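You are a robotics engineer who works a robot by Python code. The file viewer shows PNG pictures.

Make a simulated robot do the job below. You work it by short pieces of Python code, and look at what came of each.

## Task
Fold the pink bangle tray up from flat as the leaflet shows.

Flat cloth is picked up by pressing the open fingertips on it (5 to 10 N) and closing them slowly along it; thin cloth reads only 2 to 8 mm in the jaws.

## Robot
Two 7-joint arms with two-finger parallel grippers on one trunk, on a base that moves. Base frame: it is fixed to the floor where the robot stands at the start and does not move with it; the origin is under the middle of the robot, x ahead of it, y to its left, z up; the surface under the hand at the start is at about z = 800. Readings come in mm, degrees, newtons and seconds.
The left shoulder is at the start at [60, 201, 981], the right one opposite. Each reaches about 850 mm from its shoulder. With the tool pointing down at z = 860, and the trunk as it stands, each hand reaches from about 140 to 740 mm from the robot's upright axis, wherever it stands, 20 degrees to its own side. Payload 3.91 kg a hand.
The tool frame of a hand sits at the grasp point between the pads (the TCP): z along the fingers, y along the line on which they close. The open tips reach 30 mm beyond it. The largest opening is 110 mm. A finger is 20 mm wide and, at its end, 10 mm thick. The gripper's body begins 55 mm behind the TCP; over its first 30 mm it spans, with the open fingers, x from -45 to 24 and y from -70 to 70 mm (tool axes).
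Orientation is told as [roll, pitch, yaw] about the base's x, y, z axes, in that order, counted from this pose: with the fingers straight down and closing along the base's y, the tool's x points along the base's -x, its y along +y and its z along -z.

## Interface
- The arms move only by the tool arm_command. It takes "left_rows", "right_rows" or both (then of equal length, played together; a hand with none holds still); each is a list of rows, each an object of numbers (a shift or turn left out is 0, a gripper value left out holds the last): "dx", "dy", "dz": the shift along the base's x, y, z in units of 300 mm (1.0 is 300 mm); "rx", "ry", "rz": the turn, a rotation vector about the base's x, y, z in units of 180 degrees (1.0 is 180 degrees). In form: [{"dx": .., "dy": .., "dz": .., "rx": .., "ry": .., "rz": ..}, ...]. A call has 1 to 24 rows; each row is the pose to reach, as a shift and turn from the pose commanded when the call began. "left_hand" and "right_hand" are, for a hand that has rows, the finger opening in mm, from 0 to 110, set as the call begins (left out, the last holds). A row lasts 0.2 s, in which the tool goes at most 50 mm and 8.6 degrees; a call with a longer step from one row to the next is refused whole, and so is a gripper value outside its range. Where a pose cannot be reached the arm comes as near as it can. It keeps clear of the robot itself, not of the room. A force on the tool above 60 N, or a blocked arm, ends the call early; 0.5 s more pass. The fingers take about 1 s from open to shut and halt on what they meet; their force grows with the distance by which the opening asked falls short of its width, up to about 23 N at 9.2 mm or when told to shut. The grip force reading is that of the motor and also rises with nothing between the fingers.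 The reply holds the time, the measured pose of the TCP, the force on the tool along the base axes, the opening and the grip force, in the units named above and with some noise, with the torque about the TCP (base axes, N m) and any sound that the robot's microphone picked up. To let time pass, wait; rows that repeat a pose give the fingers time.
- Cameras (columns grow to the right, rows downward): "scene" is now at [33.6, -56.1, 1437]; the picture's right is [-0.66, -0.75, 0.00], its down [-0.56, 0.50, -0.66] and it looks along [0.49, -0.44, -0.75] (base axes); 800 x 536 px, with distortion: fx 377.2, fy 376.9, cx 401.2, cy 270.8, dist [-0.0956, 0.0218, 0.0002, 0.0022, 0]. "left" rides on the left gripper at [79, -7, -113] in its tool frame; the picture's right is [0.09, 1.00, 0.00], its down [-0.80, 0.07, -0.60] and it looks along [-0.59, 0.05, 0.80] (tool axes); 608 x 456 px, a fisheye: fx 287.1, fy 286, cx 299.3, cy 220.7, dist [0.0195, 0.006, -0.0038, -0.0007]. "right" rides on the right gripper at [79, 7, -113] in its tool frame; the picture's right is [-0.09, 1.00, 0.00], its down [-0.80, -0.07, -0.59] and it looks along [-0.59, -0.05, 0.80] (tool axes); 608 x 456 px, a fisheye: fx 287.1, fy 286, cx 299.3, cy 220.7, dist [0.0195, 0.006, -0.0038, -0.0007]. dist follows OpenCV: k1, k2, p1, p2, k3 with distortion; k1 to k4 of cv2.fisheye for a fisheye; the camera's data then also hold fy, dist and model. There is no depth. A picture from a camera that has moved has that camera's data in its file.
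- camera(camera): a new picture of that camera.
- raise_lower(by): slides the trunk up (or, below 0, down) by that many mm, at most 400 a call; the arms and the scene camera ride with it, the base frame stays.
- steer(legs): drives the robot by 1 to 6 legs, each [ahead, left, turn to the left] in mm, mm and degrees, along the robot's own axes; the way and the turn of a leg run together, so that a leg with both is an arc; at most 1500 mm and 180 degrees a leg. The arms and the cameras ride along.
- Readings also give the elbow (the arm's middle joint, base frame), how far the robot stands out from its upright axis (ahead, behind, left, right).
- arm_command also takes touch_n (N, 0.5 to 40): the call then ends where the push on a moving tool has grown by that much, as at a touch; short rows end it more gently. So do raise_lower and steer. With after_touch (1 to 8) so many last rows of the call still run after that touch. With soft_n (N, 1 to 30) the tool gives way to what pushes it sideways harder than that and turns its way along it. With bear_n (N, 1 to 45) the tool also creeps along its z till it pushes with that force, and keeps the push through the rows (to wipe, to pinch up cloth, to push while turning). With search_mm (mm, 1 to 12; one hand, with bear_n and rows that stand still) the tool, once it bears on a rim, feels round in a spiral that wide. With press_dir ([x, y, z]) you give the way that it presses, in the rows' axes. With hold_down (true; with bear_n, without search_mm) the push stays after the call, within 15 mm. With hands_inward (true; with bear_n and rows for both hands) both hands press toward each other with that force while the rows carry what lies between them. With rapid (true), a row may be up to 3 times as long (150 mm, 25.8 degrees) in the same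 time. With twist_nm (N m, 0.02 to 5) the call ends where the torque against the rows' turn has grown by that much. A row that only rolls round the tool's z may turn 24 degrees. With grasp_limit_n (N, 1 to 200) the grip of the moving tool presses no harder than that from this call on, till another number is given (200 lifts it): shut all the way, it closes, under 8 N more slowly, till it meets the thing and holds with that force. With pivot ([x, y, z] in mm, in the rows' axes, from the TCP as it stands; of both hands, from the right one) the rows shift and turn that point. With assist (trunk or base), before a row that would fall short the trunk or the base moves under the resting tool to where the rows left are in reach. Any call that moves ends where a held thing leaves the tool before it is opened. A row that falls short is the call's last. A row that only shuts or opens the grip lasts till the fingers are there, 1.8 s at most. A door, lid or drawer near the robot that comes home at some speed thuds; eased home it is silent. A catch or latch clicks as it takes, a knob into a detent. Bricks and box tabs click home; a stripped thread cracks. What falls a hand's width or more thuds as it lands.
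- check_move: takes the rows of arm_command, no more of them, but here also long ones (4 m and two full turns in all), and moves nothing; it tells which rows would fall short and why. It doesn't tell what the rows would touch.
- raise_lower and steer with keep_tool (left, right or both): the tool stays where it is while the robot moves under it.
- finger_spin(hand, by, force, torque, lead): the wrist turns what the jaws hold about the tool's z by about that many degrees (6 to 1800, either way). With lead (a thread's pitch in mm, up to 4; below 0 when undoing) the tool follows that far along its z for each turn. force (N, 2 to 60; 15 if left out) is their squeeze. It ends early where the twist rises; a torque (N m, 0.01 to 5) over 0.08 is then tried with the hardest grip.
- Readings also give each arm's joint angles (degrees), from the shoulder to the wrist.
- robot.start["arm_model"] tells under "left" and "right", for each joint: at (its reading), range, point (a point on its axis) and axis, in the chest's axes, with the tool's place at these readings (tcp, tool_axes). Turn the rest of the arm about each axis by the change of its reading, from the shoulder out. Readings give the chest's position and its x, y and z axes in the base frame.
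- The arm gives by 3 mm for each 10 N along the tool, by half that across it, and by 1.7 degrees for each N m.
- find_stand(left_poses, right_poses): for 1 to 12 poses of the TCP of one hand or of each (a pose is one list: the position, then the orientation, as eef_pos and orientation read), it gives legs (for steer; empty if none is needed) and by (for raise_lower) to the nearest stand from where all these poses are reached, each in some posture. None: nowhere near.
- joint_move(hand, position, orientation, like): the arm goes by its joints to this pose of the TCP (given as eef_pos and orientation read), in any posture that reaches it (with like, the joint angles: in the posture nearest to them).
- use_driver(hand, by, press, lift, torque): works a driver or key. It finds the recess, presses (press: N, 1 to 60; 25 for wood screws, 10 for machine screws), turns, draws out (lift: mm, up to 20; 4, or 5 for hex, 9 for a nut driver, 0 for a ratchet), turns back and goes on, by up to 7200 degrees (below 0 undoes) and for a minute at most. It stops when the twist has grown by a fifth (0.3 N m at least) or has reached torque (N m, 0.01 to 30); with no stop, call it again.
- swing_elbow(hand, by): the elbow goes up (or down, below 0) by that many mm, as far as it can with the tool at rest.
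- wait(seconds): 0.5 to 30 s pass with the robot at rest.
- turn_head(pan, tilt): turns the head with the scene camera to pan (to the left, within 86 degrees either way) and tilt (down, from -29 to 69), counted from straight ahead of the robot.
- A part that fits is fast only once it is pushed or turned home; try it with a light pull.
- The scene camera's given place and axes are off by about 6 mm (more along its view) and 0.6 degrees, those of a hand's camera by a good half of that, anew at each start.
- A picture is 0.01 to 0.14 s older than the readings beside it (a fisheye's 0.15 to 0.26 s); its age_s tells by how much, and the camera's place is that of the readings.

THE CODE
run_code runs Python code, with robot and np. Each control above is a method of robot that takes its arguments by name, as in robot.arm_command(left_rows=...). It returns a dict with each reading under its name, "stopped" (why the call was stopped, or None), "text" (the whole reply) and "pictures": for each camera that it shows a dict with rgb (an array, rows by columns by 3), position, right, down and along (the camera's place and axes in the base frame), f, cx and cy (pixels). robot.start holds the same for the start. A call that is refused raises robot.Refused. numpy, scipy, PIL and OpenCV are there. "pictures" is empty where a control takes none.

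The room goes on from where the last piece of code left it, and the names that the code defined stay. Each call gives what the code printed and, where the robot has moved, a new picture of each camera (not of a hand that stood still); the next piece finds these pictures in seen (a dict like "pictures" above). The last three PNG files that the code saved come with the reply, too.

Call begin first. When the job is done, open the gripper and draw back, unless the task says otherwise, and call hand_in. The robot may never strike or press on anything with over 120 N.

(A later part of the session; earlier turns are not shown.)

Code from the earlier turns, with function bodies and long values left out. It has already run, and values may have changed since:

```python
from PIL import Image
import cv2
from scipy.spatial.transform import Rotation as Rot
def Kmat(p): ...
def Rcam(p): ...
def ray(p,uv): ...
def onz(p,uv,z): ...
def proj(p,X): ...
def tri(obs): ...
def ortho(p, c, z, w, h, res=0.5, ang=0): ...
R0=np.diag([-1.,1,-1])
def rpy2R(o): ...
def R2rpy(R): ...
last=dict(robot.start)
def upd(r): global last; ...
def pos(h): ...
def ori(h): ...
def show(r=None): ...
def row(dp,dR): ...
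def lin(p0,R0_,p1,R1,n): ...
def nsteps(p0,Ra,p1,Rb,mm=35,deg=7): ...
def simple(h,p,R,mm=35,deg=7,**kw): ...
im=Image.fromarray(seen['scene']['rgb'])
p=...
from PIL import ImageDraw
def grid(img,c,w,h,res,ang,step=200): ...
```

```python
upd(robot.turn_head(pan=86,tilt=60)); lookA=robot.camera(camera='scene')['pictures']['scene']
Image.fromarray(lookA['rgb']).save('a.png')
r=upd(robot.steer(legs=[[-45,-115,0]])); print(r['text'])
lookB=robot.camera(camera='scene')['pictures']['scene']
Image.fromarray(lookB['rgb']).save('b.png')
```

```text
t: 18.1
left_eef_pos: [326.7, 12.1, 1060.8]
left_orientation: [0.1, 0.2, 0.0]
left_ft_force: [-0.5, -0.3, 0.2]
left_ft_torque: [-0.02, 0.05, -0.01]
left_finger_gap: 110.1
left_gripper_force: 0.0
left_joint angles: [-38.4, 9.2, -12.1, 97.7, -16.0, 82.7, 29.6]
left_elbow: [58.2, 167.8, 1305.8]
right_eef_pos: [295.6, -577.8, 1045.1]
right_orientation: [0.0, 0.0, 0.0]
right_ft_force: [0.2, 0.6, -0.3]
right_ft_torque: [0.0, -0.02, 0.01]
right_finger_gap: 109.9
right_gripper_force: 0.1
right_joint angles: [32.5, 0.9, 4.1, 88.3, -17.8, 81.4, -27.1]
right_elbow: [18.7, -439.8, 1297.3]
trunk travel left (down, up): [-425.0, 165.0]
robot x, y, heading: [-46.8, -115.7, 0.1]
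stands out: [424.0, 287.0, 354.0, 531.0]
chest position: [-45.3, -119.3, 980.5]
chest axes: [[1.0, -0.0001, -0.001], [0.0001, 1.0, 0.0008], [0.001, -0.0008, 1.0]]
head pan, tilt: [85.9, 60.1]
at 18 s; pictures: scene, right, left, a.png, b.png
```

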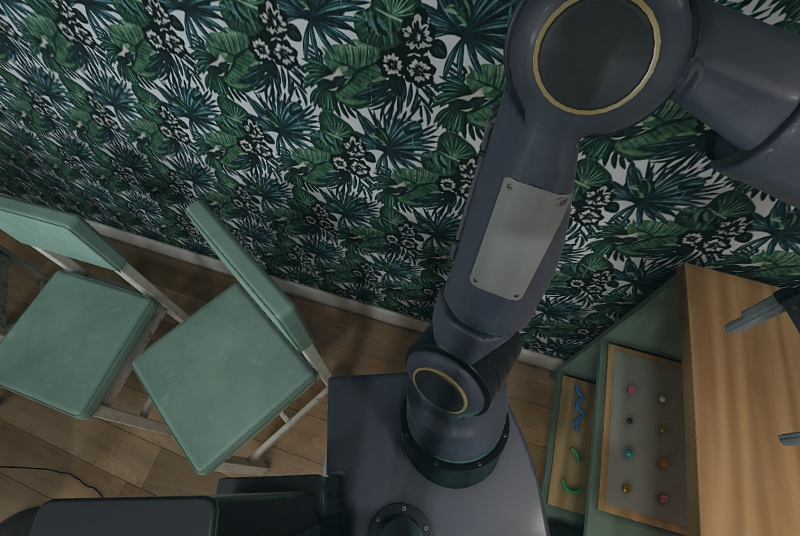

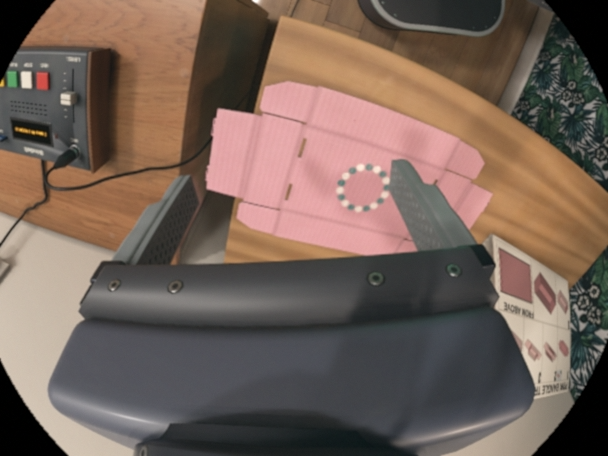

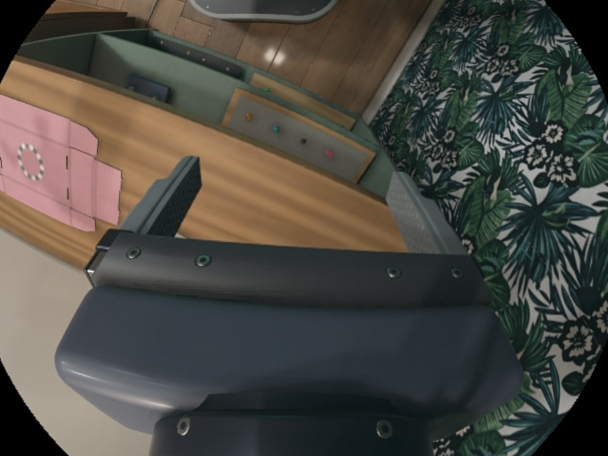

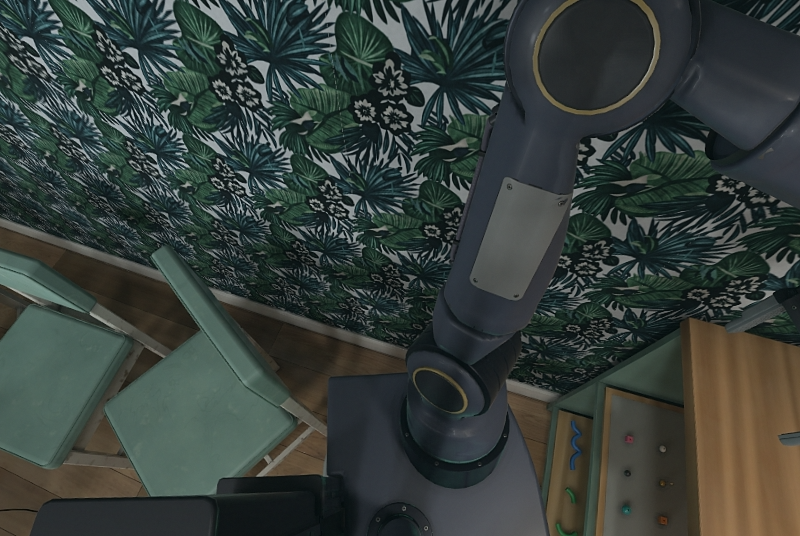

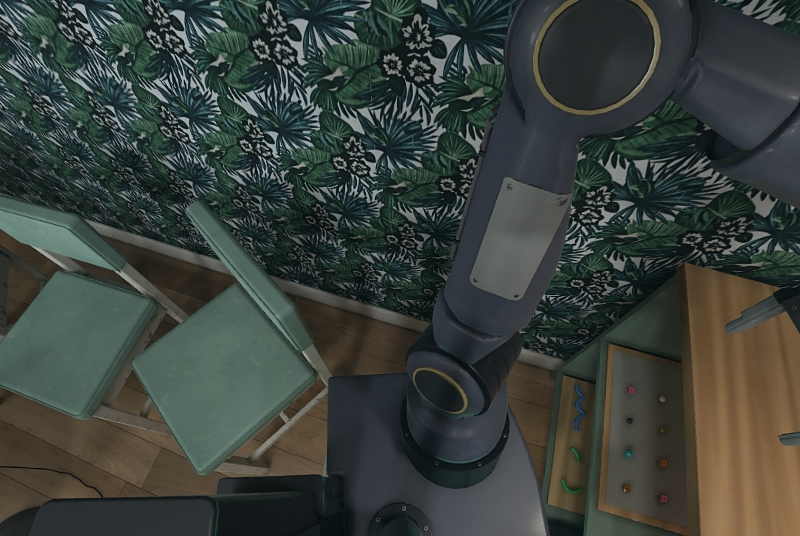

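```python
Wm=Rot.from_euler('z',-22,degrees=True).as_matrix()   # work->base
def toW(p): return np.array(p,float)@Wm
for n,a,b in [('seat corner L',(105,408),(133,363)),('back tip',(160,249),(195,203)),('back low',(280,402),(305,347)),('seat R',(297,425),(316,377))]:
    X,e=tri([(lookA,a),(lookB,b)]); print(n,X,toW(X),e)
print('seat front',toW(onz(lookB,[(203,474)],450)),'foot',toW(onz(lookB,[(265,470)],0)))
print('robot',toW([-46.8,-115.7,0]))
print('base front corners',toW(onz(seen['left'],[(190,5),(215,19),(310,22),(338,3)],250)),onz(seen['left'],[(190,5),(215,19),(310,22),(338,3)],250))
```

```text
seat corner L [-776.   267.3  464.2] [-819.6  -42.9  464.2] [0.5, 0.5]
back tip [-479.4  503.1  813.4] [-633.   286.9  813.4] [1.4, 1.4]
back low [-264.5  231.9  622.8] [-332.1  116.   622.8] [1.0, 1.0]
seat R [-274.7  211.4  439.8] [-333.9   93.1  439.8] [0.6, 0.6]
seat front [[-495.9 -211.8  450. ]] foot [[-503.  -189.3    0. ]]
robot [  -0.1 -124.8    0. ]
base front corners [[ 260.8 -256.6  250. ]
 [ 276.6 -162.3  250. ]
 [ 169.6  102.8  250. ]
 [  76.4  146.8  250. ]] [[ 145.7 -335.7  250. ]
 [ 195.7 -254.1  250. ]
 [ 195.7   31.8  250. ]
 [ 125.8  107.5  250. ]]
at 18 s; pictures: none, as the robot has not moved
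```

```python
r=upd(robot.steer(legs=[[-45,-116,0],[0,0,-22.1]])); print(r['text'])
lookC=robot.camera(camera='scene')['pictures']['scene']
Image.fromarray(lookC['rgb']).save('a.png')
upd(robot.turn_head(pan=0,tilt=55));
print(toW(list(r['robot x, y, heading'][:2])+[0]))
```

```text
t: 20.6
left_eef_pos: [303.9, -252.5, 1059.9]
left_orientation: [-0.1, 0.1, -22.3]
left_ft_force: [0.6, -0.4, 0.6]
left_ft_torque: [0.0, -0.03, 0.03]
left_finger_gap: 110.1
left_gripper_force: 0.1
left_joint angles: [-38.4, 9.2, -12.1, 97.7, -16.0, 82.7, 29.6]
left_elbow: [109.8, -9.4, 1307.8]
right_eef_pos: [49.8, -786.8, 1045.8]
right_orientation: [0.1, 0.1, -22.3]
right_ft_force: [-0.2, 0.0, -0.6]
right_ft_torque: [0.02, -0.03, 0.03]
right_finger_gap: 109.9
right_gripper_force: 0.0
right_joint angles: [32.5, 0.9, 4.1, 88.4, -17.8, 81.4, -27.1]
right_elbow: [-151.7, -552.2, 1294.7]
trunk travel left (down, up): [-425.0, 165.0]
robot x, y, heading: [-88.6, -236.8, -22.2]
stands out: [424.0, 287.0, 355.0, 531.0]
chest position: [-90.4, -233.6, 980.9]
chest axes: [[0.9254, -0.3789, -0.0011], [0.3789, 0.9254, 0.0005], [0.0009, -0.0009, 1.0]]
head pan, tilt: [85.9, 60.1]
[   6.6 -252.7    0. ]
at 23 s; pictures: scene, right, left, a.png
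```

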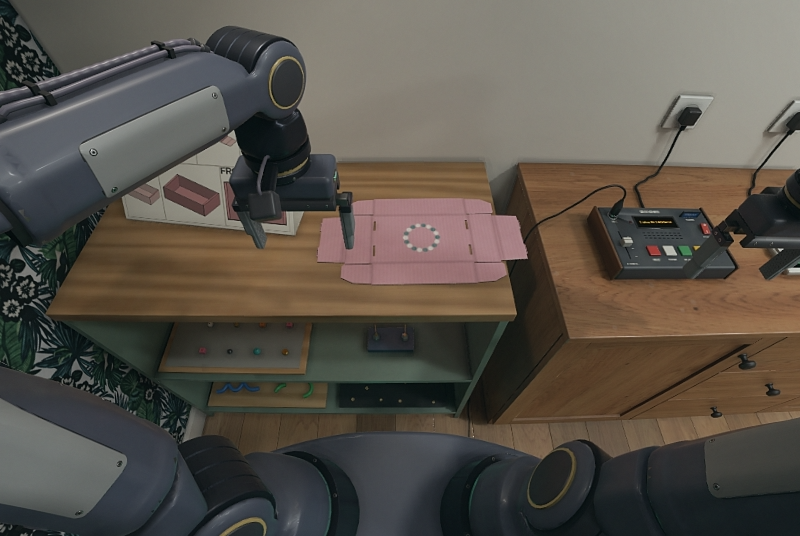

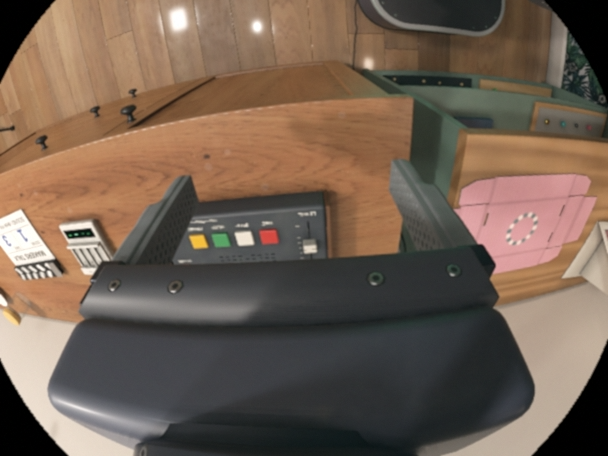

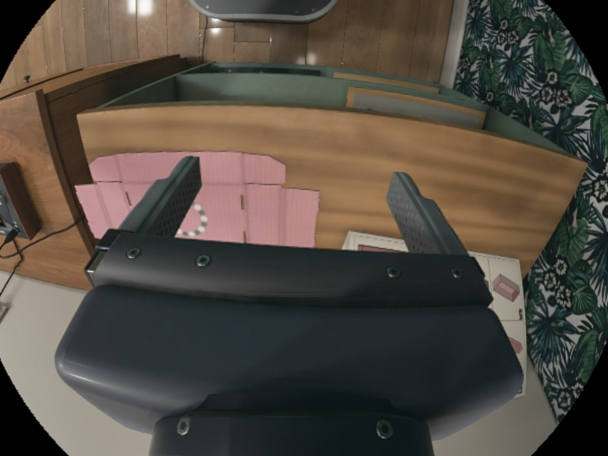

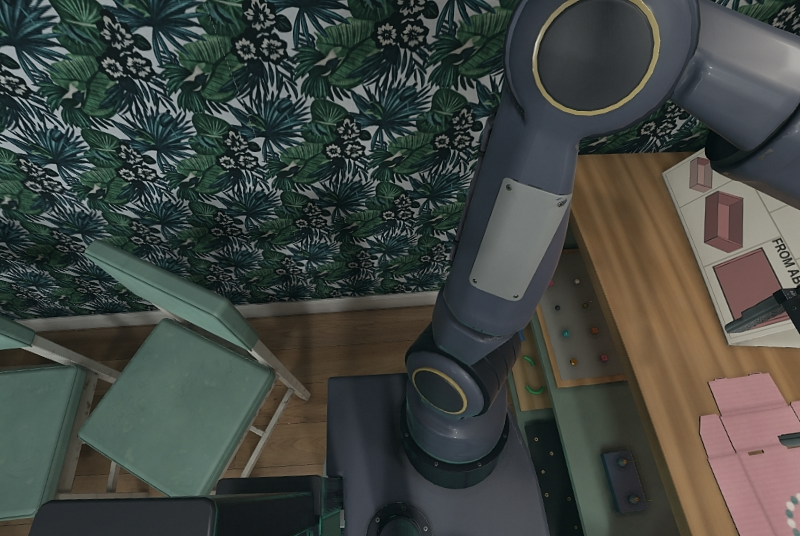

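```python
def camW(p):
    q=dict(p)
    for k in('position','right','down','along'): q[k]=np.array(p[k],float)@Wm
    return q
def snap(c): return camW(robot.camera(camera=c)['pictures'][c])
def P(h): return pos(h)@Wm
def O(h): return Wm.T@ori(h)
def F(h): return np.array(last[h+'_ft_force'])@Wm
def T(h): return np.array(last[h+'_ft_torque'])@Wm
def RX(a): return Rot.from_euler('x',a,degrees=True).as_matrix()
def RY(a): return Rot.from_euler('y',a,degrees=True).as_matrix()
def RZ(a): return Rot.from_euler('z',a,degrees=True).as_matrix()
def down(yaw=0): return RZ(yaw)@R0
cmd={h:(P(h),O(h)) for h in('left','right')}
def sync(*hs):
    for h in hs or('left','right'): cmd[h]=(P(h),O(h))
def st(hs=('left','right')):
    if isinstance(hs,str): hs=[hs]
    for h in hs:
        print(h[0].upper(),'p',P(h),'err',P(h)-cmd[h][0],'rpy',R2rpy(O(h)),'F',F(h),'T*100',T(h)*100,'gap',last[h+'_finger_gap'],'g',last[h+'_gripper_force'],'J',np.round(last[h+'_joint angles']).astype(int))
    if last['stopped']: print('  STOPPED:',last['stopped'])
def mkrows(h,Wp):
    p0,Ra=cmd[h]
    return [row(Wm@(np.array(a,float)-p0),Wm@b@Ra.T@Wm.T) for a,b in Wp]
KN=('left_','right_','t:','trunk travel','robot x','stands out','chest ','head pan','left joints','right joints')
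def extra(r):
    for l in r['text'].split('\n'):
        if l.strip() and not l.startswith(KN): print('  >>',l)
def play(paths,**kw):
    # paths: {hand:[(p,R),...]}
    n=max(len(v) for v in paths.values())
    paths={h:list(v)+[v[-1]]*(n-len(v)) for h,v in paths.items()}
    for i in range(0,n,24):
        a={h+'_rows':mkrows(h,v[i:i+24]) for h,v in paths.items()}
        r=upd(robot.arm_command(**a,**kw)); extra(r)
        if r['stopped']:
            sync(*paths); return r
        for h,v in paths.items(): cmd[h]=(np.array(v[i:i+24][-1][0],float),v[i:i+24][-1][1])
    return r
def seg(a,b,mm=35,deg=7):
    p0,Ra=np.array(a[0],float),a[1];p1,Rb=np.array(b[0],float),b[1]
    return lin(p0,Ra,p1,Rb,nsteps(p0,Ra,p1,Rb,mm,deg))
def via(h,pts,mm=35,deg=7):
    out=[];a=cmd[h]
    for b in pts:
        b=(np.array(b[0],float),a[1] if b[1] is None else b[1]); out+=seg(a,b,mm,deg); a=b
    return out
def go(h,p,R=None,mm=35,deg=7,gap=None,**kw):
    if gap is not None: kw[h+'_hand']=gap
    return play({h:via(h,[(p,R)],mm,deg)},**kw)
def fix(h):
    tgt=cmd[h]; sync(h); return play({h:[tgt,tgt]})
def chk(h,Wp):
    r=robot.check_move(**{h+'_rows':mkrows(h,Wp)}); print(r['text']); return r
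def save(img,name,scale=1,box=None,rot=False):
    im=Image.fromarray(img['rgb'] if isinstance(img,dict) else img)
    if rot: im=im.rotate(180)
    if box: im=im.crop(box)
    if scale!=1: im=im.resize((int(im.width*scale),int(im.height*scale)),Image.LANCZOS)
    im.save(name)
def topview(p,c,z,w,h,res,name,step=50):
    im=Image.fromarray(ortho(p,c,z,w,h,res,0));d=ImageDraw.Draw(im)
    for k in range(-2000,2000,step):
        x=(w/2-(k-c[1]))/res; y=(h/2-(k-c[0]))/res
        if 0<x<w/res: d.line([x,0,x,12],fill=(255,255,0)); d.text((x+2,12),'%d'%k,fill=(255,255,0))
        if 0<y<h/res: d.line([0,y,12,y],fill=(255,255,0)); d.text((14,y-4),'%d'%k,fill=(255,255,0))
    for a in range(-2000,2000,step):
        for b in range(-2000,2000,step):
            x=(w/2-(a-c[1]))/res; y=(h/2-(b-c[0]))/res
            if 0<x<w/res and 0<y<h/res: d.line([x-2,y,x+2,y],fill=(0,0,255)); d.line([x,y-2,x,y+2],fill=(0,0,255))
    im.save(name)
play({'left':via('left',[((360,30,1060),down(0))]),'right':via('right',[((450,-480,1030),down(0)),((600,-300,960),down(0))])})
st()
pr=snap('right'); topview(pr,(570,-295),802,520,400,0.4,'a.png')
```

```text
L p [ 361.    30.1 1060.3] err [1.  0.1 0.3] rpy [-0.1  0.1 -0.1] F [-0.1  0.3 -1.3] T*100 [-5.8  0.9 -1. ] gap 110.1 g 0.1 J [-26  -2 -21 100 -21  85   8]
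R p [ 600.2 -298.8  961.5] err [0.2 1.2 1.5] rpy [ 0.   0.1 -0.2] F [-0.5 -0.4 -0.2] T*100 [ 1.3 -0.6 -1. ] gap 109.9 g 0.0 J [-13  55  19  51 -34  86  31]
at 27 s; pictures: scene, right, left, a.png
```

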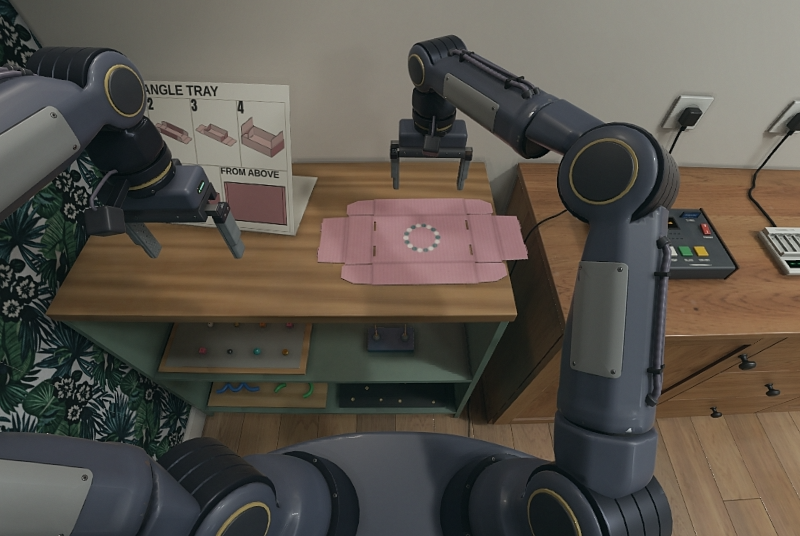

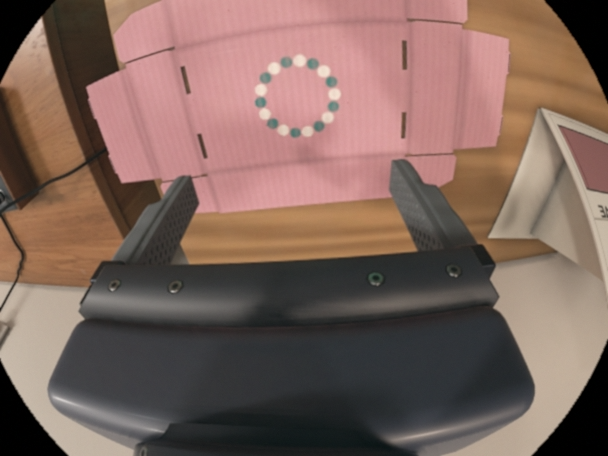

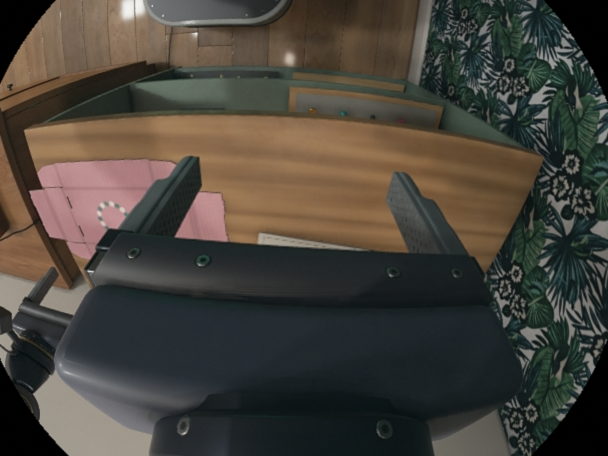

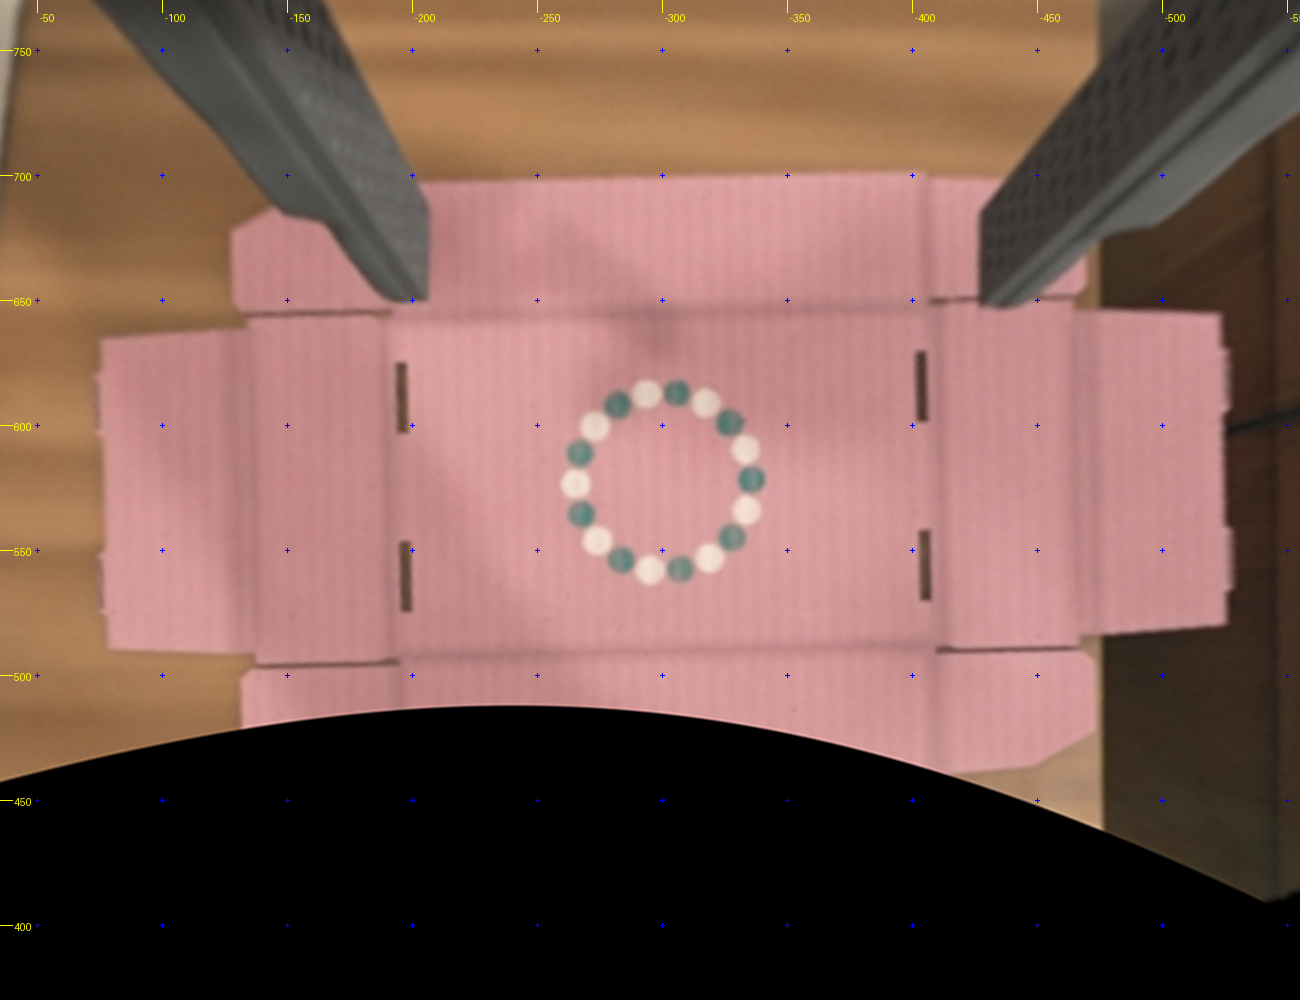

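```python
def touch(h,d,n=3,step=4,**kw):
    p,R=cmd[h]; d=np.array(d,float)
    return play({h:seg((p,R),(p+d,R),step)},touch_n=n,**kw)
def wait(t=0.5): r=upd(robot.wait(seconds=t)); extra(r); return r
go('right',(425,-300,900),gap=0); st('right')
go('right',(425,-300,850)); st('right')
prA=snap('right')
touch('right',(0,0,-30),3,2); st('right'); wait(); st('right')
go('right',cmd['right'][0]+[0,0,25]); st('right')
go('right',(578,-300,850)); st('right')
touch('right',(0,0,-30),3,2); st('right'); wait(); st('right')
save(snap('right'),'a.png',2)
go('right',cmd['right'][0]+[0,0,60]); st('right')
save(prA,'b.png',2)
```

```text
R p [ 422.6 -298.8  898.8] err [-2.4  1.2 -1.2] rpy [-0.3 -0.2 -0.2] F [-0.1 -0.2  0.2] T*100 [-1.3  0.6 -1. ] gap 0.0 g 17.5 J [-12  34  20 102 -34  61  51]
R p [ 425.3 -300.2  850.2] err [ 0.3 -0.2  0.2] rpy [-0.4  0.  -0.2] F [-0.9 -0.   0.6] T*100 [-0.6 -1.3  1. ] gap 0.0 g 17.2 J [-12  39  17 104 -37  54  53]
  >> stopped in row 12 (right hand): the force on the tool changed by as much as was asked; the commanded pose now lies on the row's line, as far along as the tool got
R p [ 424.3 -298.8  829.8] err [0. 0. 0.] rpy [-0.4 -0.1 -0.1] F [0.6 1.1 0.1] T*100 [0.9 0.4 2. ] gap 0.0 g 17.2 J [-11  42  17 106 -40  51  55]
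  STOPPED: stopped in row 12 (right hand): the force on the tool changed by as much as was asked; the commanded pose now lies on the row's line, as far along as the tool got
R p [ 424.1 -300.5  829.3] err [-0.3 -1.7 -0.5] rpy [-0.3 -0.1 -0.1] F [-0.7  0.7  1.8] T*100 [-0.8  7.2  1. ] gap 0.0 g 17.4 J [-11  42  17 106 -40  51  55]
R p [ 424.2 -298.4  855.4] err [-0.1  0.4  0.6] rpy [-0.3 -0.1 -0.2] F [-0.1 -0.6  0. ] T*100 [-0.6 -1.3 -1. ] gap 0.0 g 17.5 J [-12  39  19 104 -37  54  54]
R p [ 578.2 -299.8  850.1] err [0.2 0.2 0.1] rpy [-0.4 -0.1 -0.2] F [-0.3 -0.  -0.8] T*100 [-1.1 -2.6  0. ] gap 0.0 g 17.2 J [ -9  57  18  68 -37  69  37]
  >> stopped in row 11 (right hand): the force on the tool changed by as much as was asked; the commanded pose now lies on the row's line, as far along as the tool got
R p [ 578.2 -301.4  832.9] err [0. 0. 0.] rpy [-0.4 -0.1 -0.2] F [-0.  -0.2 -0.7] T*100 [-2. -3.  2.] gap 0.0 g 17.4 J [ -8  58  18  68 -38  67  37]
  STOPPED: stopped in row 11 (right hand): the force on the tool changed by as much as was asked; the commanded pose now lies on the row's line, as far along as the tool got
R p [ 578.2 -301.3  833. ] err [-0.   0.1  0.1] rpy [-0.4 -0.1 -0.2] F [-0.4 -0.1 -0.8] T*100 [-3.3 -2.4 -2. ] gap 0.0 g 17.5 J [ -8  58  18  68 -38  67  37]
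R p [ 576.7 -301.2  894.2] err [-1.5  0.3  1.3] rpy [-0.3 -0.1 -0.2] F [0.1 0.4 0. ] T*100 [-1.3  0.6  1. ] gap 0.0 g 17.3 J [-10  54  18  65 -35  74  36]
at 39 s; pictures: scene, right, a.png, b.png
```

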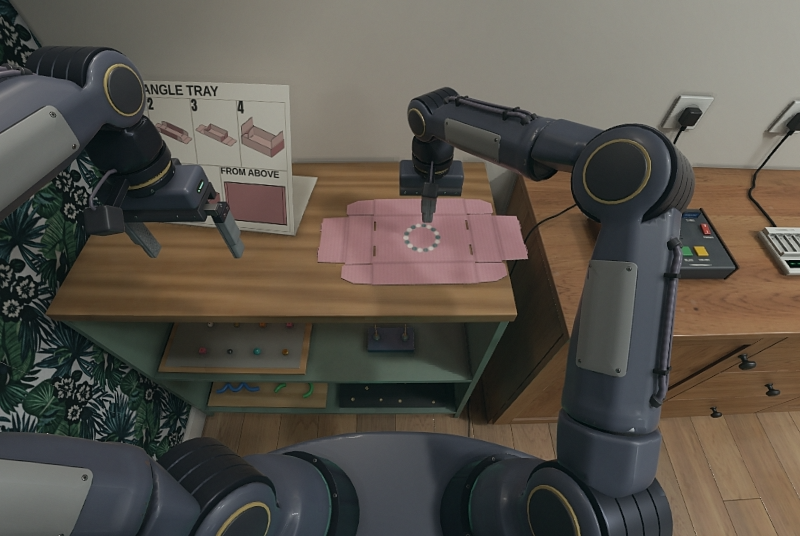

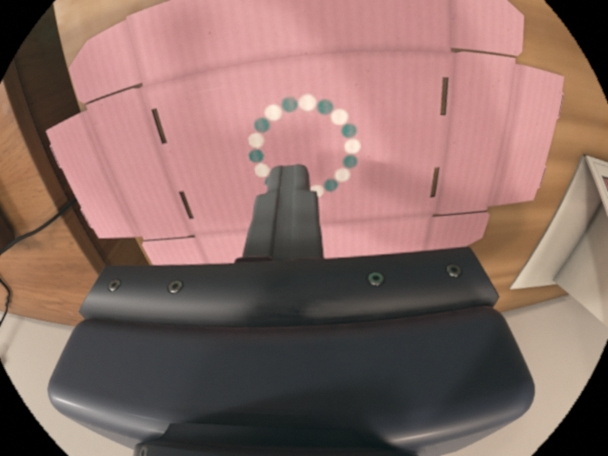

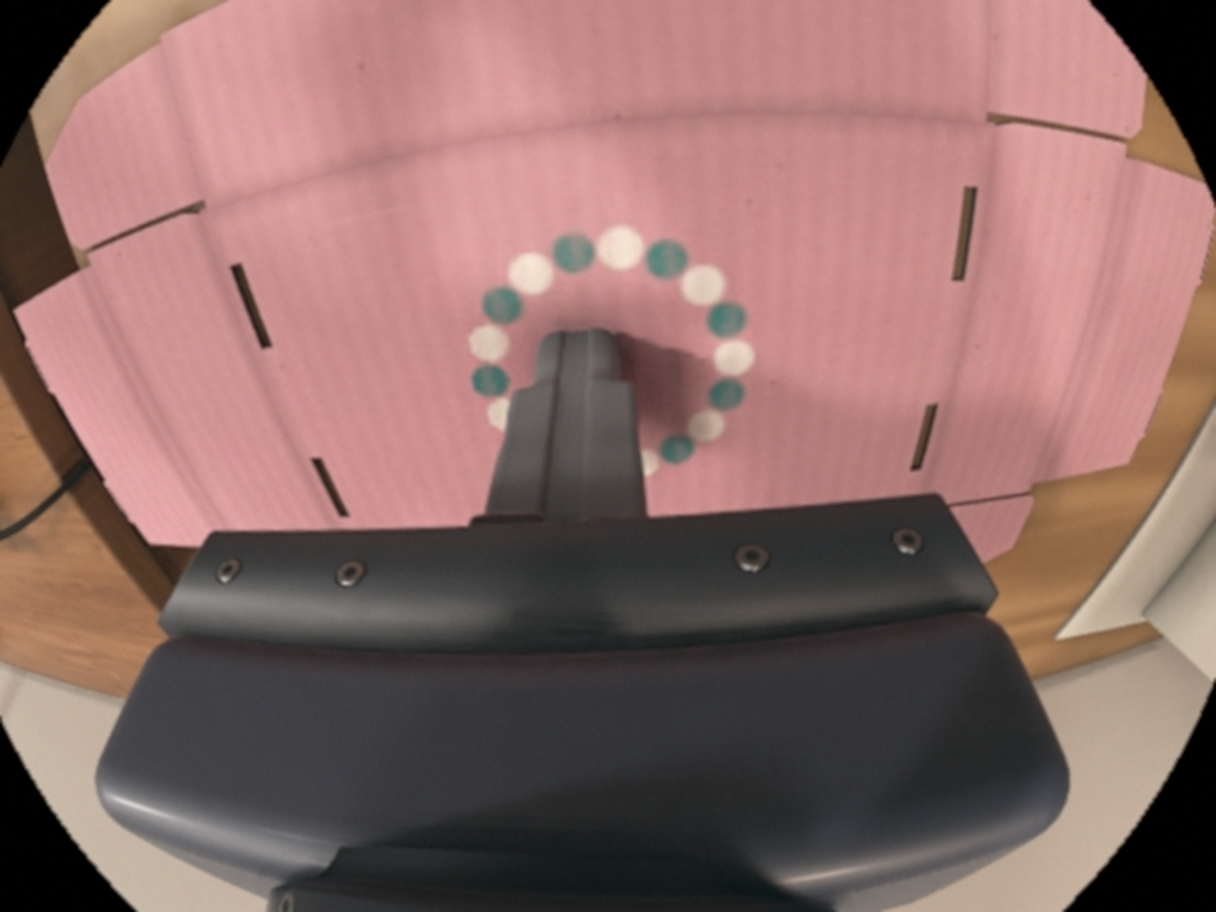

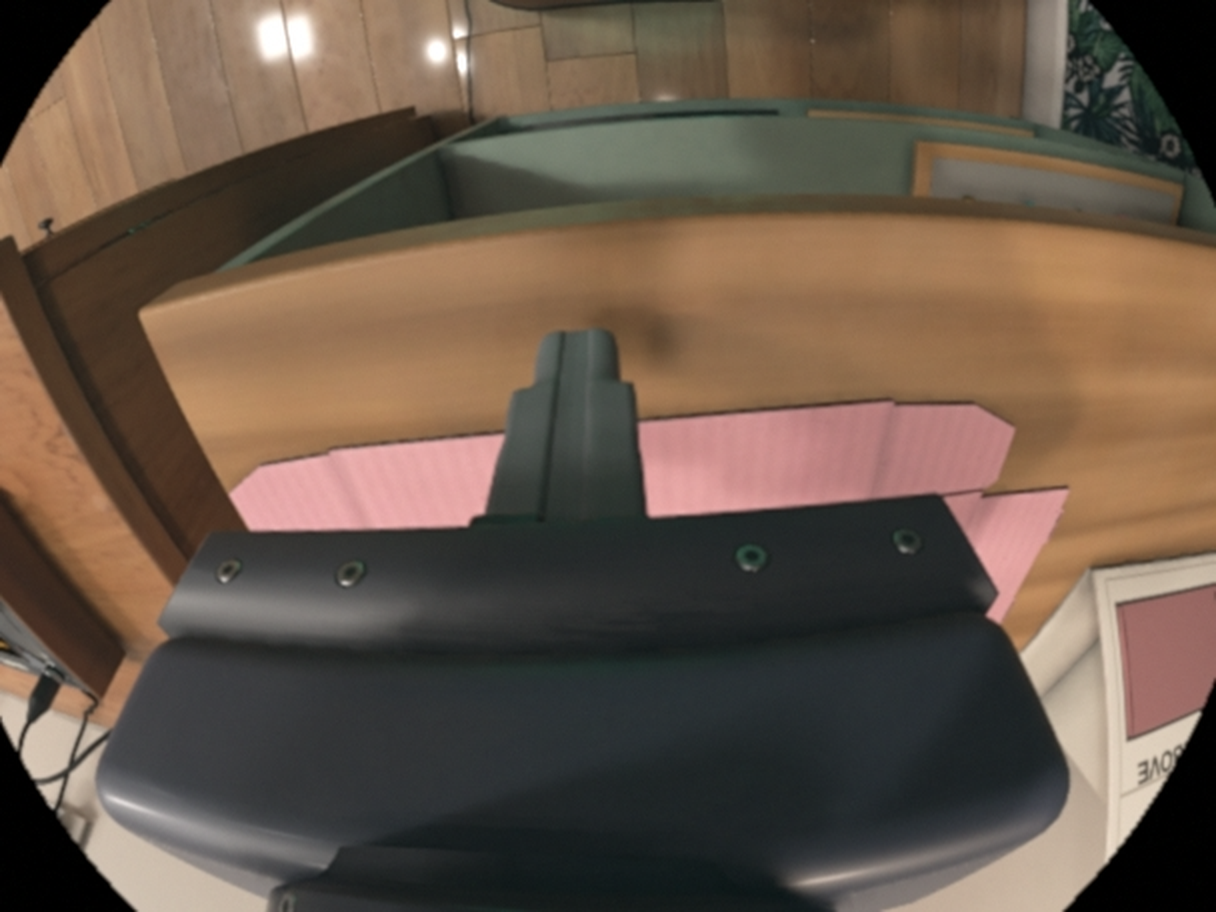

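```python
def avgP(h,n=8):
    A=[];Q=[]
    for i in range(n):
        r=robot.camera(camera=h); 
        if h+'_eef_pos' in r: upd({k:v for k,v in r.items() if k!='pictures'})
        A.append(P(h));Q.append(O(h))
    return np.array(A),Rot.from_matrix(np.array(Q)).mean().as_matrix()
r=robot.camera(camera='right'); print(r.keys()); print(r['text'])
A,Q=avgP('right',10); print(A,A.mean(0),cmd['right'][0],last['t'])
go('right',(640,-420,900),gap=110); wait(); pA=snap('right')
topview(pA,(578,-440),801.5,240,260,0.22,'a.png',20)
go('right',(640,-180,900)); wait(); pB=snap('right')
topview(pB,(572,-160),801.5,240,260,0.22,'b.png',20)
```

```text
dict_keys(['stopped', 'text', 'taken', 'pictures'])
taken
[[ 576.7 -301.2  894.2]
 [ 576.7 -301.2  894.2]
 [ 576.7 -301.2  894.2]
 [ 576.7 -301.2  894.2]
 [ 576.7 -301.2  894.2]
 [ 576.7 -301.2  894.2]
 [ 576.7 -301.2  894.2]
 [ 576.7 -301.2  894.2]
 [ 576.7 -301.2  894.2]
 [ 576.7 -301.2  894.2]] [ 576.7 -301.2  894.2] [ 578.2 -301.4  892.9] 39.2
at 44 s; pictures: scene, right, a.png, b.png
```

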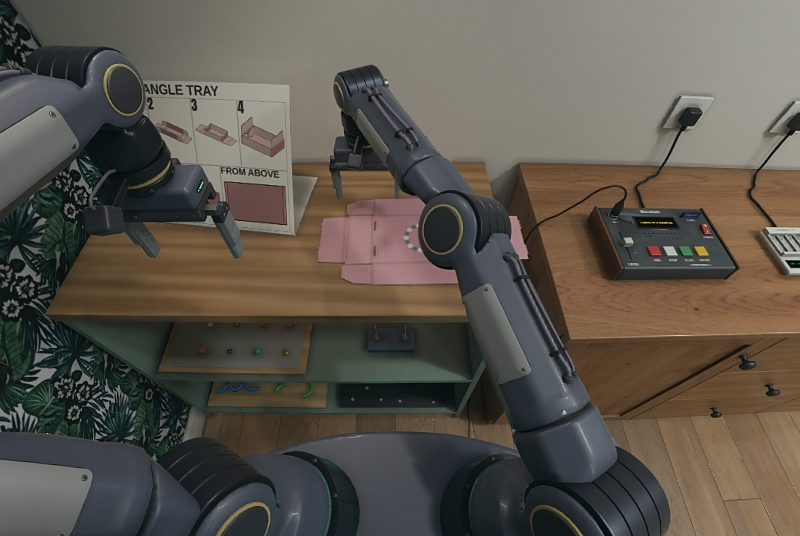

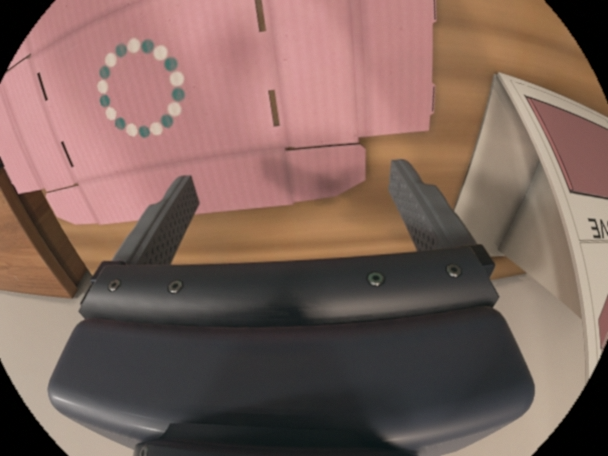

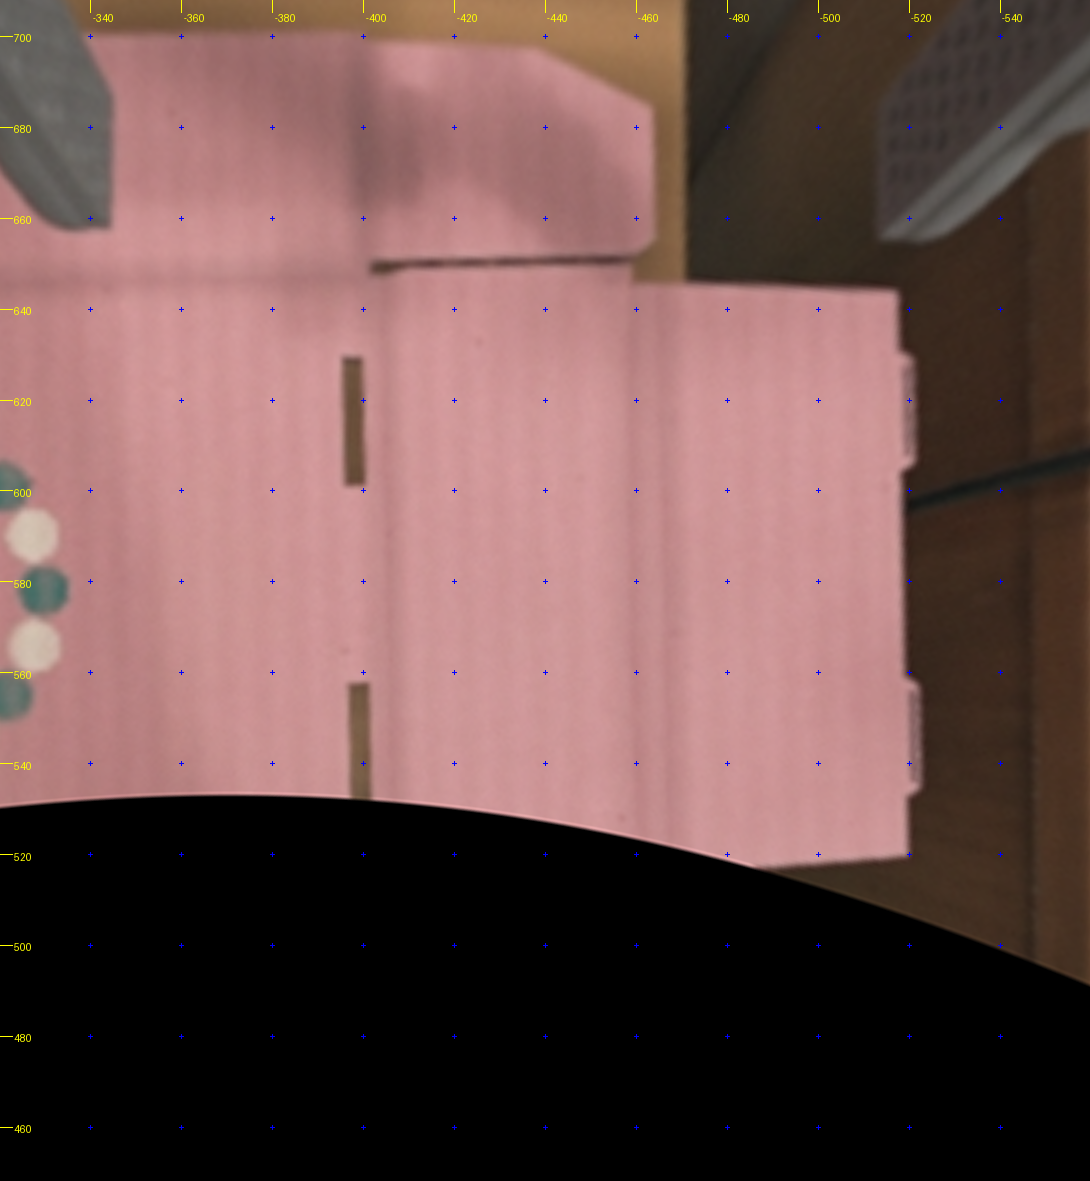

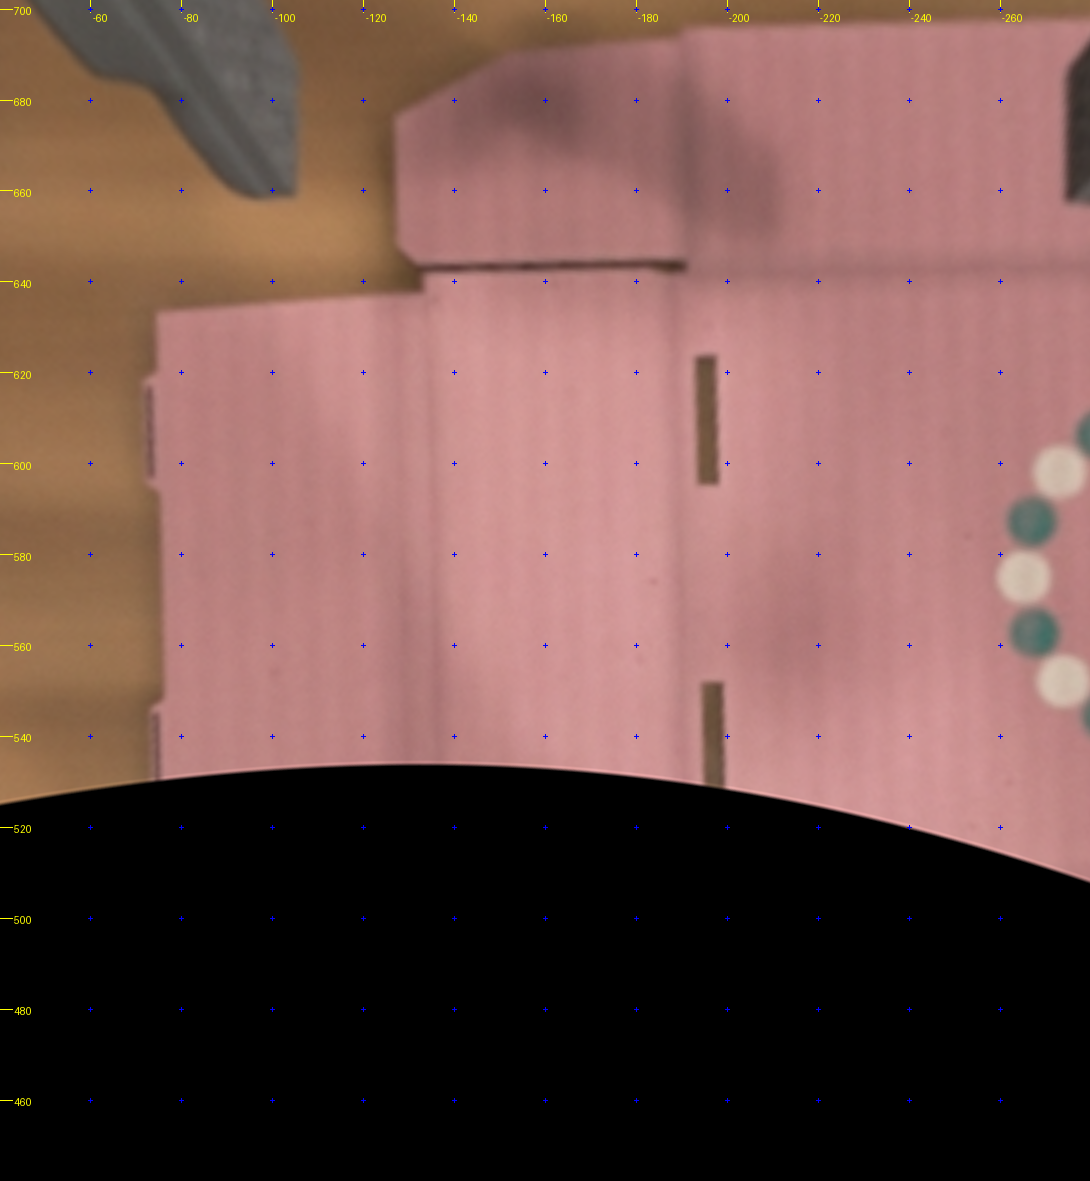

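```python
from scipy import ndimage as ndi
ZB=801.5
def beads(p,c,w=130,res=0.4):
    im=ortho(p,c,ZB,w,w,res).astype(float); im=cv2.GaussianBlur(im,(0,0),1.0)
    Rr,G,B=im[...,0],im[...,1],im[...,2]
    ratio=G/(Rr+1); med=np.median(ratio); medG=np.median(G)
    out=[]
    for kind,m in(('g',(ratio>med*1.33)&(G>25)),('w',(ratio>med*1.14)&(ratio<med*1.4)&(G>medG*1.08))):
        m=ndi.binary_opening(m,iterations=4); l,n=ndi.label(m)
        for i in range(1,n+1):
            yy,xx=np.nonzero(l==i); a=len(yy)*res*res
            if 50<a<150:
                ev=np.linalg.eigvalsh(np.cov(yy,xx))
                if ev[1]/ev[0]<1.6:
                    X=np.array([c[0]-(yy.mean()-w/res/2)*res,c[1]-(xx.mean()-w/res/2)*res,ZB]); out.append((kind,X,proj(p,X)[0]))
    return out
for p in(pr,pA,pB):
    b=beads(p,(577,-298)); print(len(b),[k for k,_,_ in b],np.mean([x for _,x,_ in b],0))
views={'right':[pr,pB],'left':[],'scene':[]}
def collect(h,L):
    for p_,R_ in L:
        go(h,p_,R_); wait(0.5); v=snap(h); views[h].append(v); b=beads(v,(577,-298)); print(h,p_,len(b),np.mean([x for _,x,_ in b],0) if b else None)
collect('right',[((600,-300,880),down(0)),((600,-280,900),down(45)),((585,-330,900),down(-45)),((575,-330,880),down(-85)),((560,-300,930),RY(-25)@down(0)),((590,-320,900),RX(25)@down(0)),((560,-300,1030),down(0)),((580,-275,880),down(80))])
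go('right',(450,-520,1020),down(0)); st()
```

```text
18 ['g', 'g', 'g', 'g', 'g', 'g', 'g', 'g', 'g', 'w', 'w', 'w', 'w', 'w', 'w', 'w', 'w', 'w'] [ 577.5 -300.3  801.5]
18 ['g', 'g', 'g', 'g', 'g', 'g', 'g', 'g', 'g', 'w', 'w', 'w', 'w', 'w', 'w', 'w', 'w', 'w'] [ 577.4 -294.2  801.5]
18 ['g', 'g', 'g', 'g', 'g', 'g', 'g', 'g', 'g', 'w', 'w', 'w', 'w', 'w', 'w', 'w', 'w', 'w'] [ 575.9 -300.5  801.5]
right (600, -300, 880) 18 [ 578.7 -298.7  801.5]
right (600, -280, 900) 18 [ 582.9 -298.   801.5]
right (585, -330, 900) 18 [ 576.9 -295.3  801.5]
right (575, -330, 880) 18 [ 574.7 -291.7  801.5]
right (560, -300, 930) 18 [ 576.6 -297.7  801.5]
right (590, -320, 900) 17 [ 575.7 -296.2  801.5]
right (560, -300, 1030) 17 [ 579.9 -298.3  801.5]
right (580, -275, 880) 18 [ 584.4 -297.5  801.5]
L p [ 360.7   28.7 1061.8] err [ 0.7 -1.3  1.8] rpy [-0.1  0.1 -0.1] F [-0.6  0.3  0.1] T*100 [ 3.7  1.5 -1. ] gap 110.1 g 0.0 J [-26  -2 -21 100 -21  85   8]
R p [ 449.6 -517.2 1021.8] err [-0.4  2.8  1.8] rpy [0.4 0.2 0.2] F [-0.  -0.4  0.2] T*100 [-1.1 -2.6  4. ] gap 109.4 g 0.0 J [ 15  15  23  89 -26  80  12]
at 70 s; pictures: scene, right
```

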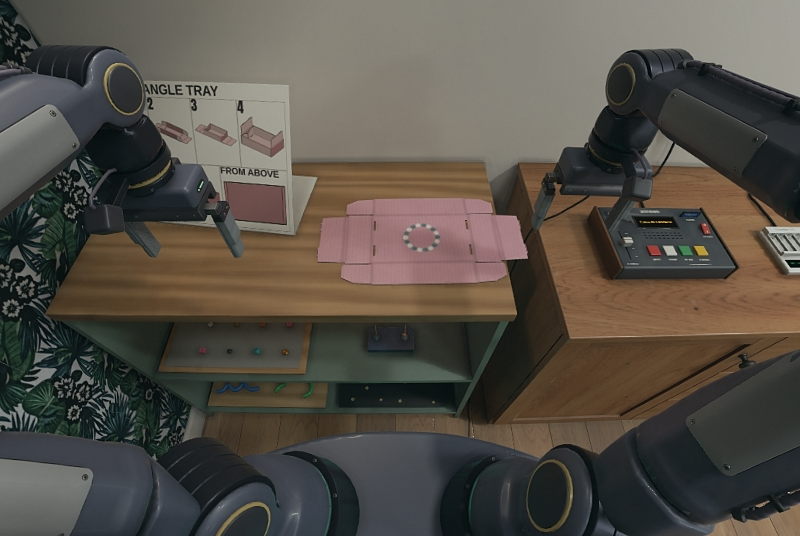

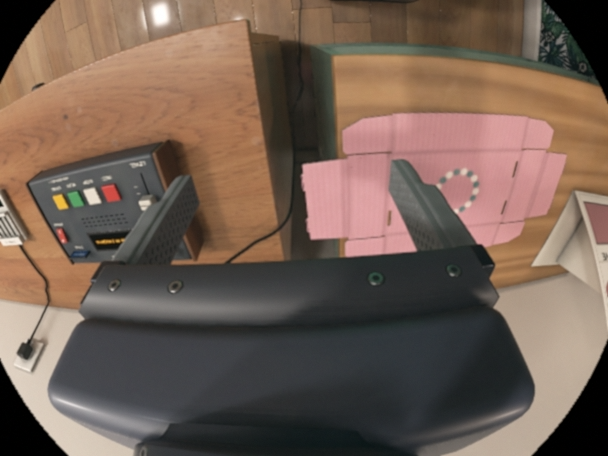

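```python
views['right'].append(pA)
views['scene'].append(snap('scene'))
go('left',(480,-200,1020),down(0))
collect('left',[((600,-300,960),down(0)),((600,-300,880),down(0)),((630,-370,900),down(0)),((630,-220,900),down(0)),((600,-280,900),down(45)),((585,-330,900),down(-45)),((575,-330,880),down(-85)),((560,-300,930),RY(-25)@down(0)),((590,-280,900),RX(-20)@down(0)),((580,-300,1030),down(0))])
go('left',(380,-30,1040),down(0)); st()
from scipy.optimize import least_squares
def corr(p,x):
    q=dict(p); Rc=Rcam(p); q['position']=np.array(p['position'])+np.array(x[:3])@Rc
    Rn=Rot.from_rotvec(np.radians(x[3:6])).as_matrix()@Rc
    q['right'],q['down'],q['along']=Rn; return q
obs=[]
for c in views:
    for v in views[c]:
        b=beads(v,(577,-298)); 
        if len(b)<10: print('few',c,len(b)); continue
        A=np.array([x for _,x,_ in b]); ce=np.linalg.lstsq(np.c_[2*A[:,:2],np.ones(len(A))],(A[:,:2]**2).sum(1),rcond=None)[0][:2]
        idx=np.round((np.degrees(np.arctan2(A[:,1]-ce[1],A[:,0]-ce[0]))-11.3)/20)
        obs.append((c,v,idx,np.array([u for _,_,u in b])))
def res(x):
    cs={'right':x[4:10],'left':x[10:16],'scene':x[16:22]}; out=[]
    for i,(c,v,idx,uv) in enumerate(obs):
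        a=np.radians(x[2]+idx*20); X=np.c_[x[0]+x[3]*np.cos(a),x[1]+x[3]*np.sin(a),np.full(len(a),ZB)]
        n=x[22+3*i:25+3*i]
        out+= [((proj(corr(v,cs[c]),X+n)-uv)/0.3).ravel(), n/1.0]
    out+=[x[4:7]/4,x[7:10]/.4,x[10:13]/4,x[13:16]/.4,x[16:19]/6,x[19:22]/.6]
    return np.concatenate(out)
x0=np.r_[577,-298,11.3,35,np.zeros(18+3*len(obs))]
so=least_squares(res,x0); x=so.x
np.set_printoptions(precision=2)
print(x[:4],'\nR',x[4:10],'\nL',x[10:16],'\nS',x[16:22],'\n',x[22:].reshape(-1,3),np.sqrt(np.mean(so.fun**2)))
np.set_printoptions(precision=1)
```

```text
left (600, -300, 960) 18 [ 579.6 -296.5  801.5]
left (600, -300, 880) 18 [ 578.5 -296.8  801.5]
  >> left hand out of reach, approached as far as the arm can: row 3 (row 3: joint 4 at its end (1 is at the shoulder); short by 14.0 mm and 0.0 degrees)
left (630, -370, 900) 18 [ 579.  -296.2  801.5]
left (630, -220, 900) 17 [ 580.  -298.9  801.5]
left (600, -280, 900) 17 [ 581.5 -298.4  801.5]
left (585, -330, 900) 18 [ 577.1 -293.2  801.5]
left (575, -330, 880) 18 [ 579.  -292.5  801.5]
left (560, -300, 930) 18 [ 578.8 -297.6  801.5]
left (590, -280, 900) 17 [ 579.4 -298.5  801.5]
left (580, -300, 1030) 18 [ 579.1 -296.7  801.5]
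L p [ 375.6  -17.9 1037.1] err [-4.4 12.1 -2.9] rpy [-0.3 -0.1 -0.3] F [ 0.1  0.9 -0.3] T*100 [-2.6  1.1 -3. ] gap 110.1 g 0.0 J [-28   2 -17 103 -19  79  14]
R p [ 449.8 -518.6 1020.2] err [-0.2  1.4  0.2] rpy [0.4 0.3 0.2] F [ 0.3 -0.2 -0.3] T*100 [ 2.1 -2.4  4. ] gap 109.4 g 0.1 J [ 16  15  24  89 -26  80  12]
few scene 4
[ 580.4  -293.9    11.58   34.55] 
R [ 4.    0.91  6.68 -0.36 -0.21  0.18] 
L [ 2.32  4.88  2.29 -0.93  0.07 -0.19] 
S [ 0. -0.  0. -0.  0.  0.] 
 [[-0.7  -1.97  0.81]
 [-0.61  0.78  0.45]
 [ 0.82 -0.53 -0.74]
 [ 1.04  0.72  0.42]
 [ 0.85 -0.38  0.54]
 [-1.31 -0.21  0.05]
 [-0.29  0.46 -0.39]
 [-0.08  1.88  0.16]
 [-0.89 -0.14 -0.87]
 [-0.1  -0.35 -0.28]
 [-0.28  0.6   0.81]
 [-0.32 -0.16  0.8 ]
 [-0.15 -0.38  0.74]
 [ 0.5   0.48 -0.07]
 [ 0.86 -0.39  0.58]
 [ 0.38  0.49  0.17]
 [-0.16  1.09 -0.8 ]
 [ 1.17 -0.28  0.7 ]
 [ 0.73 -1.21 -1.23]
 [ 0.3  -0.09 -0.32]
 [-1.75 -0.41 -0.43]] 0.9917873706576161
at 97 s; pictures: scene, left
```

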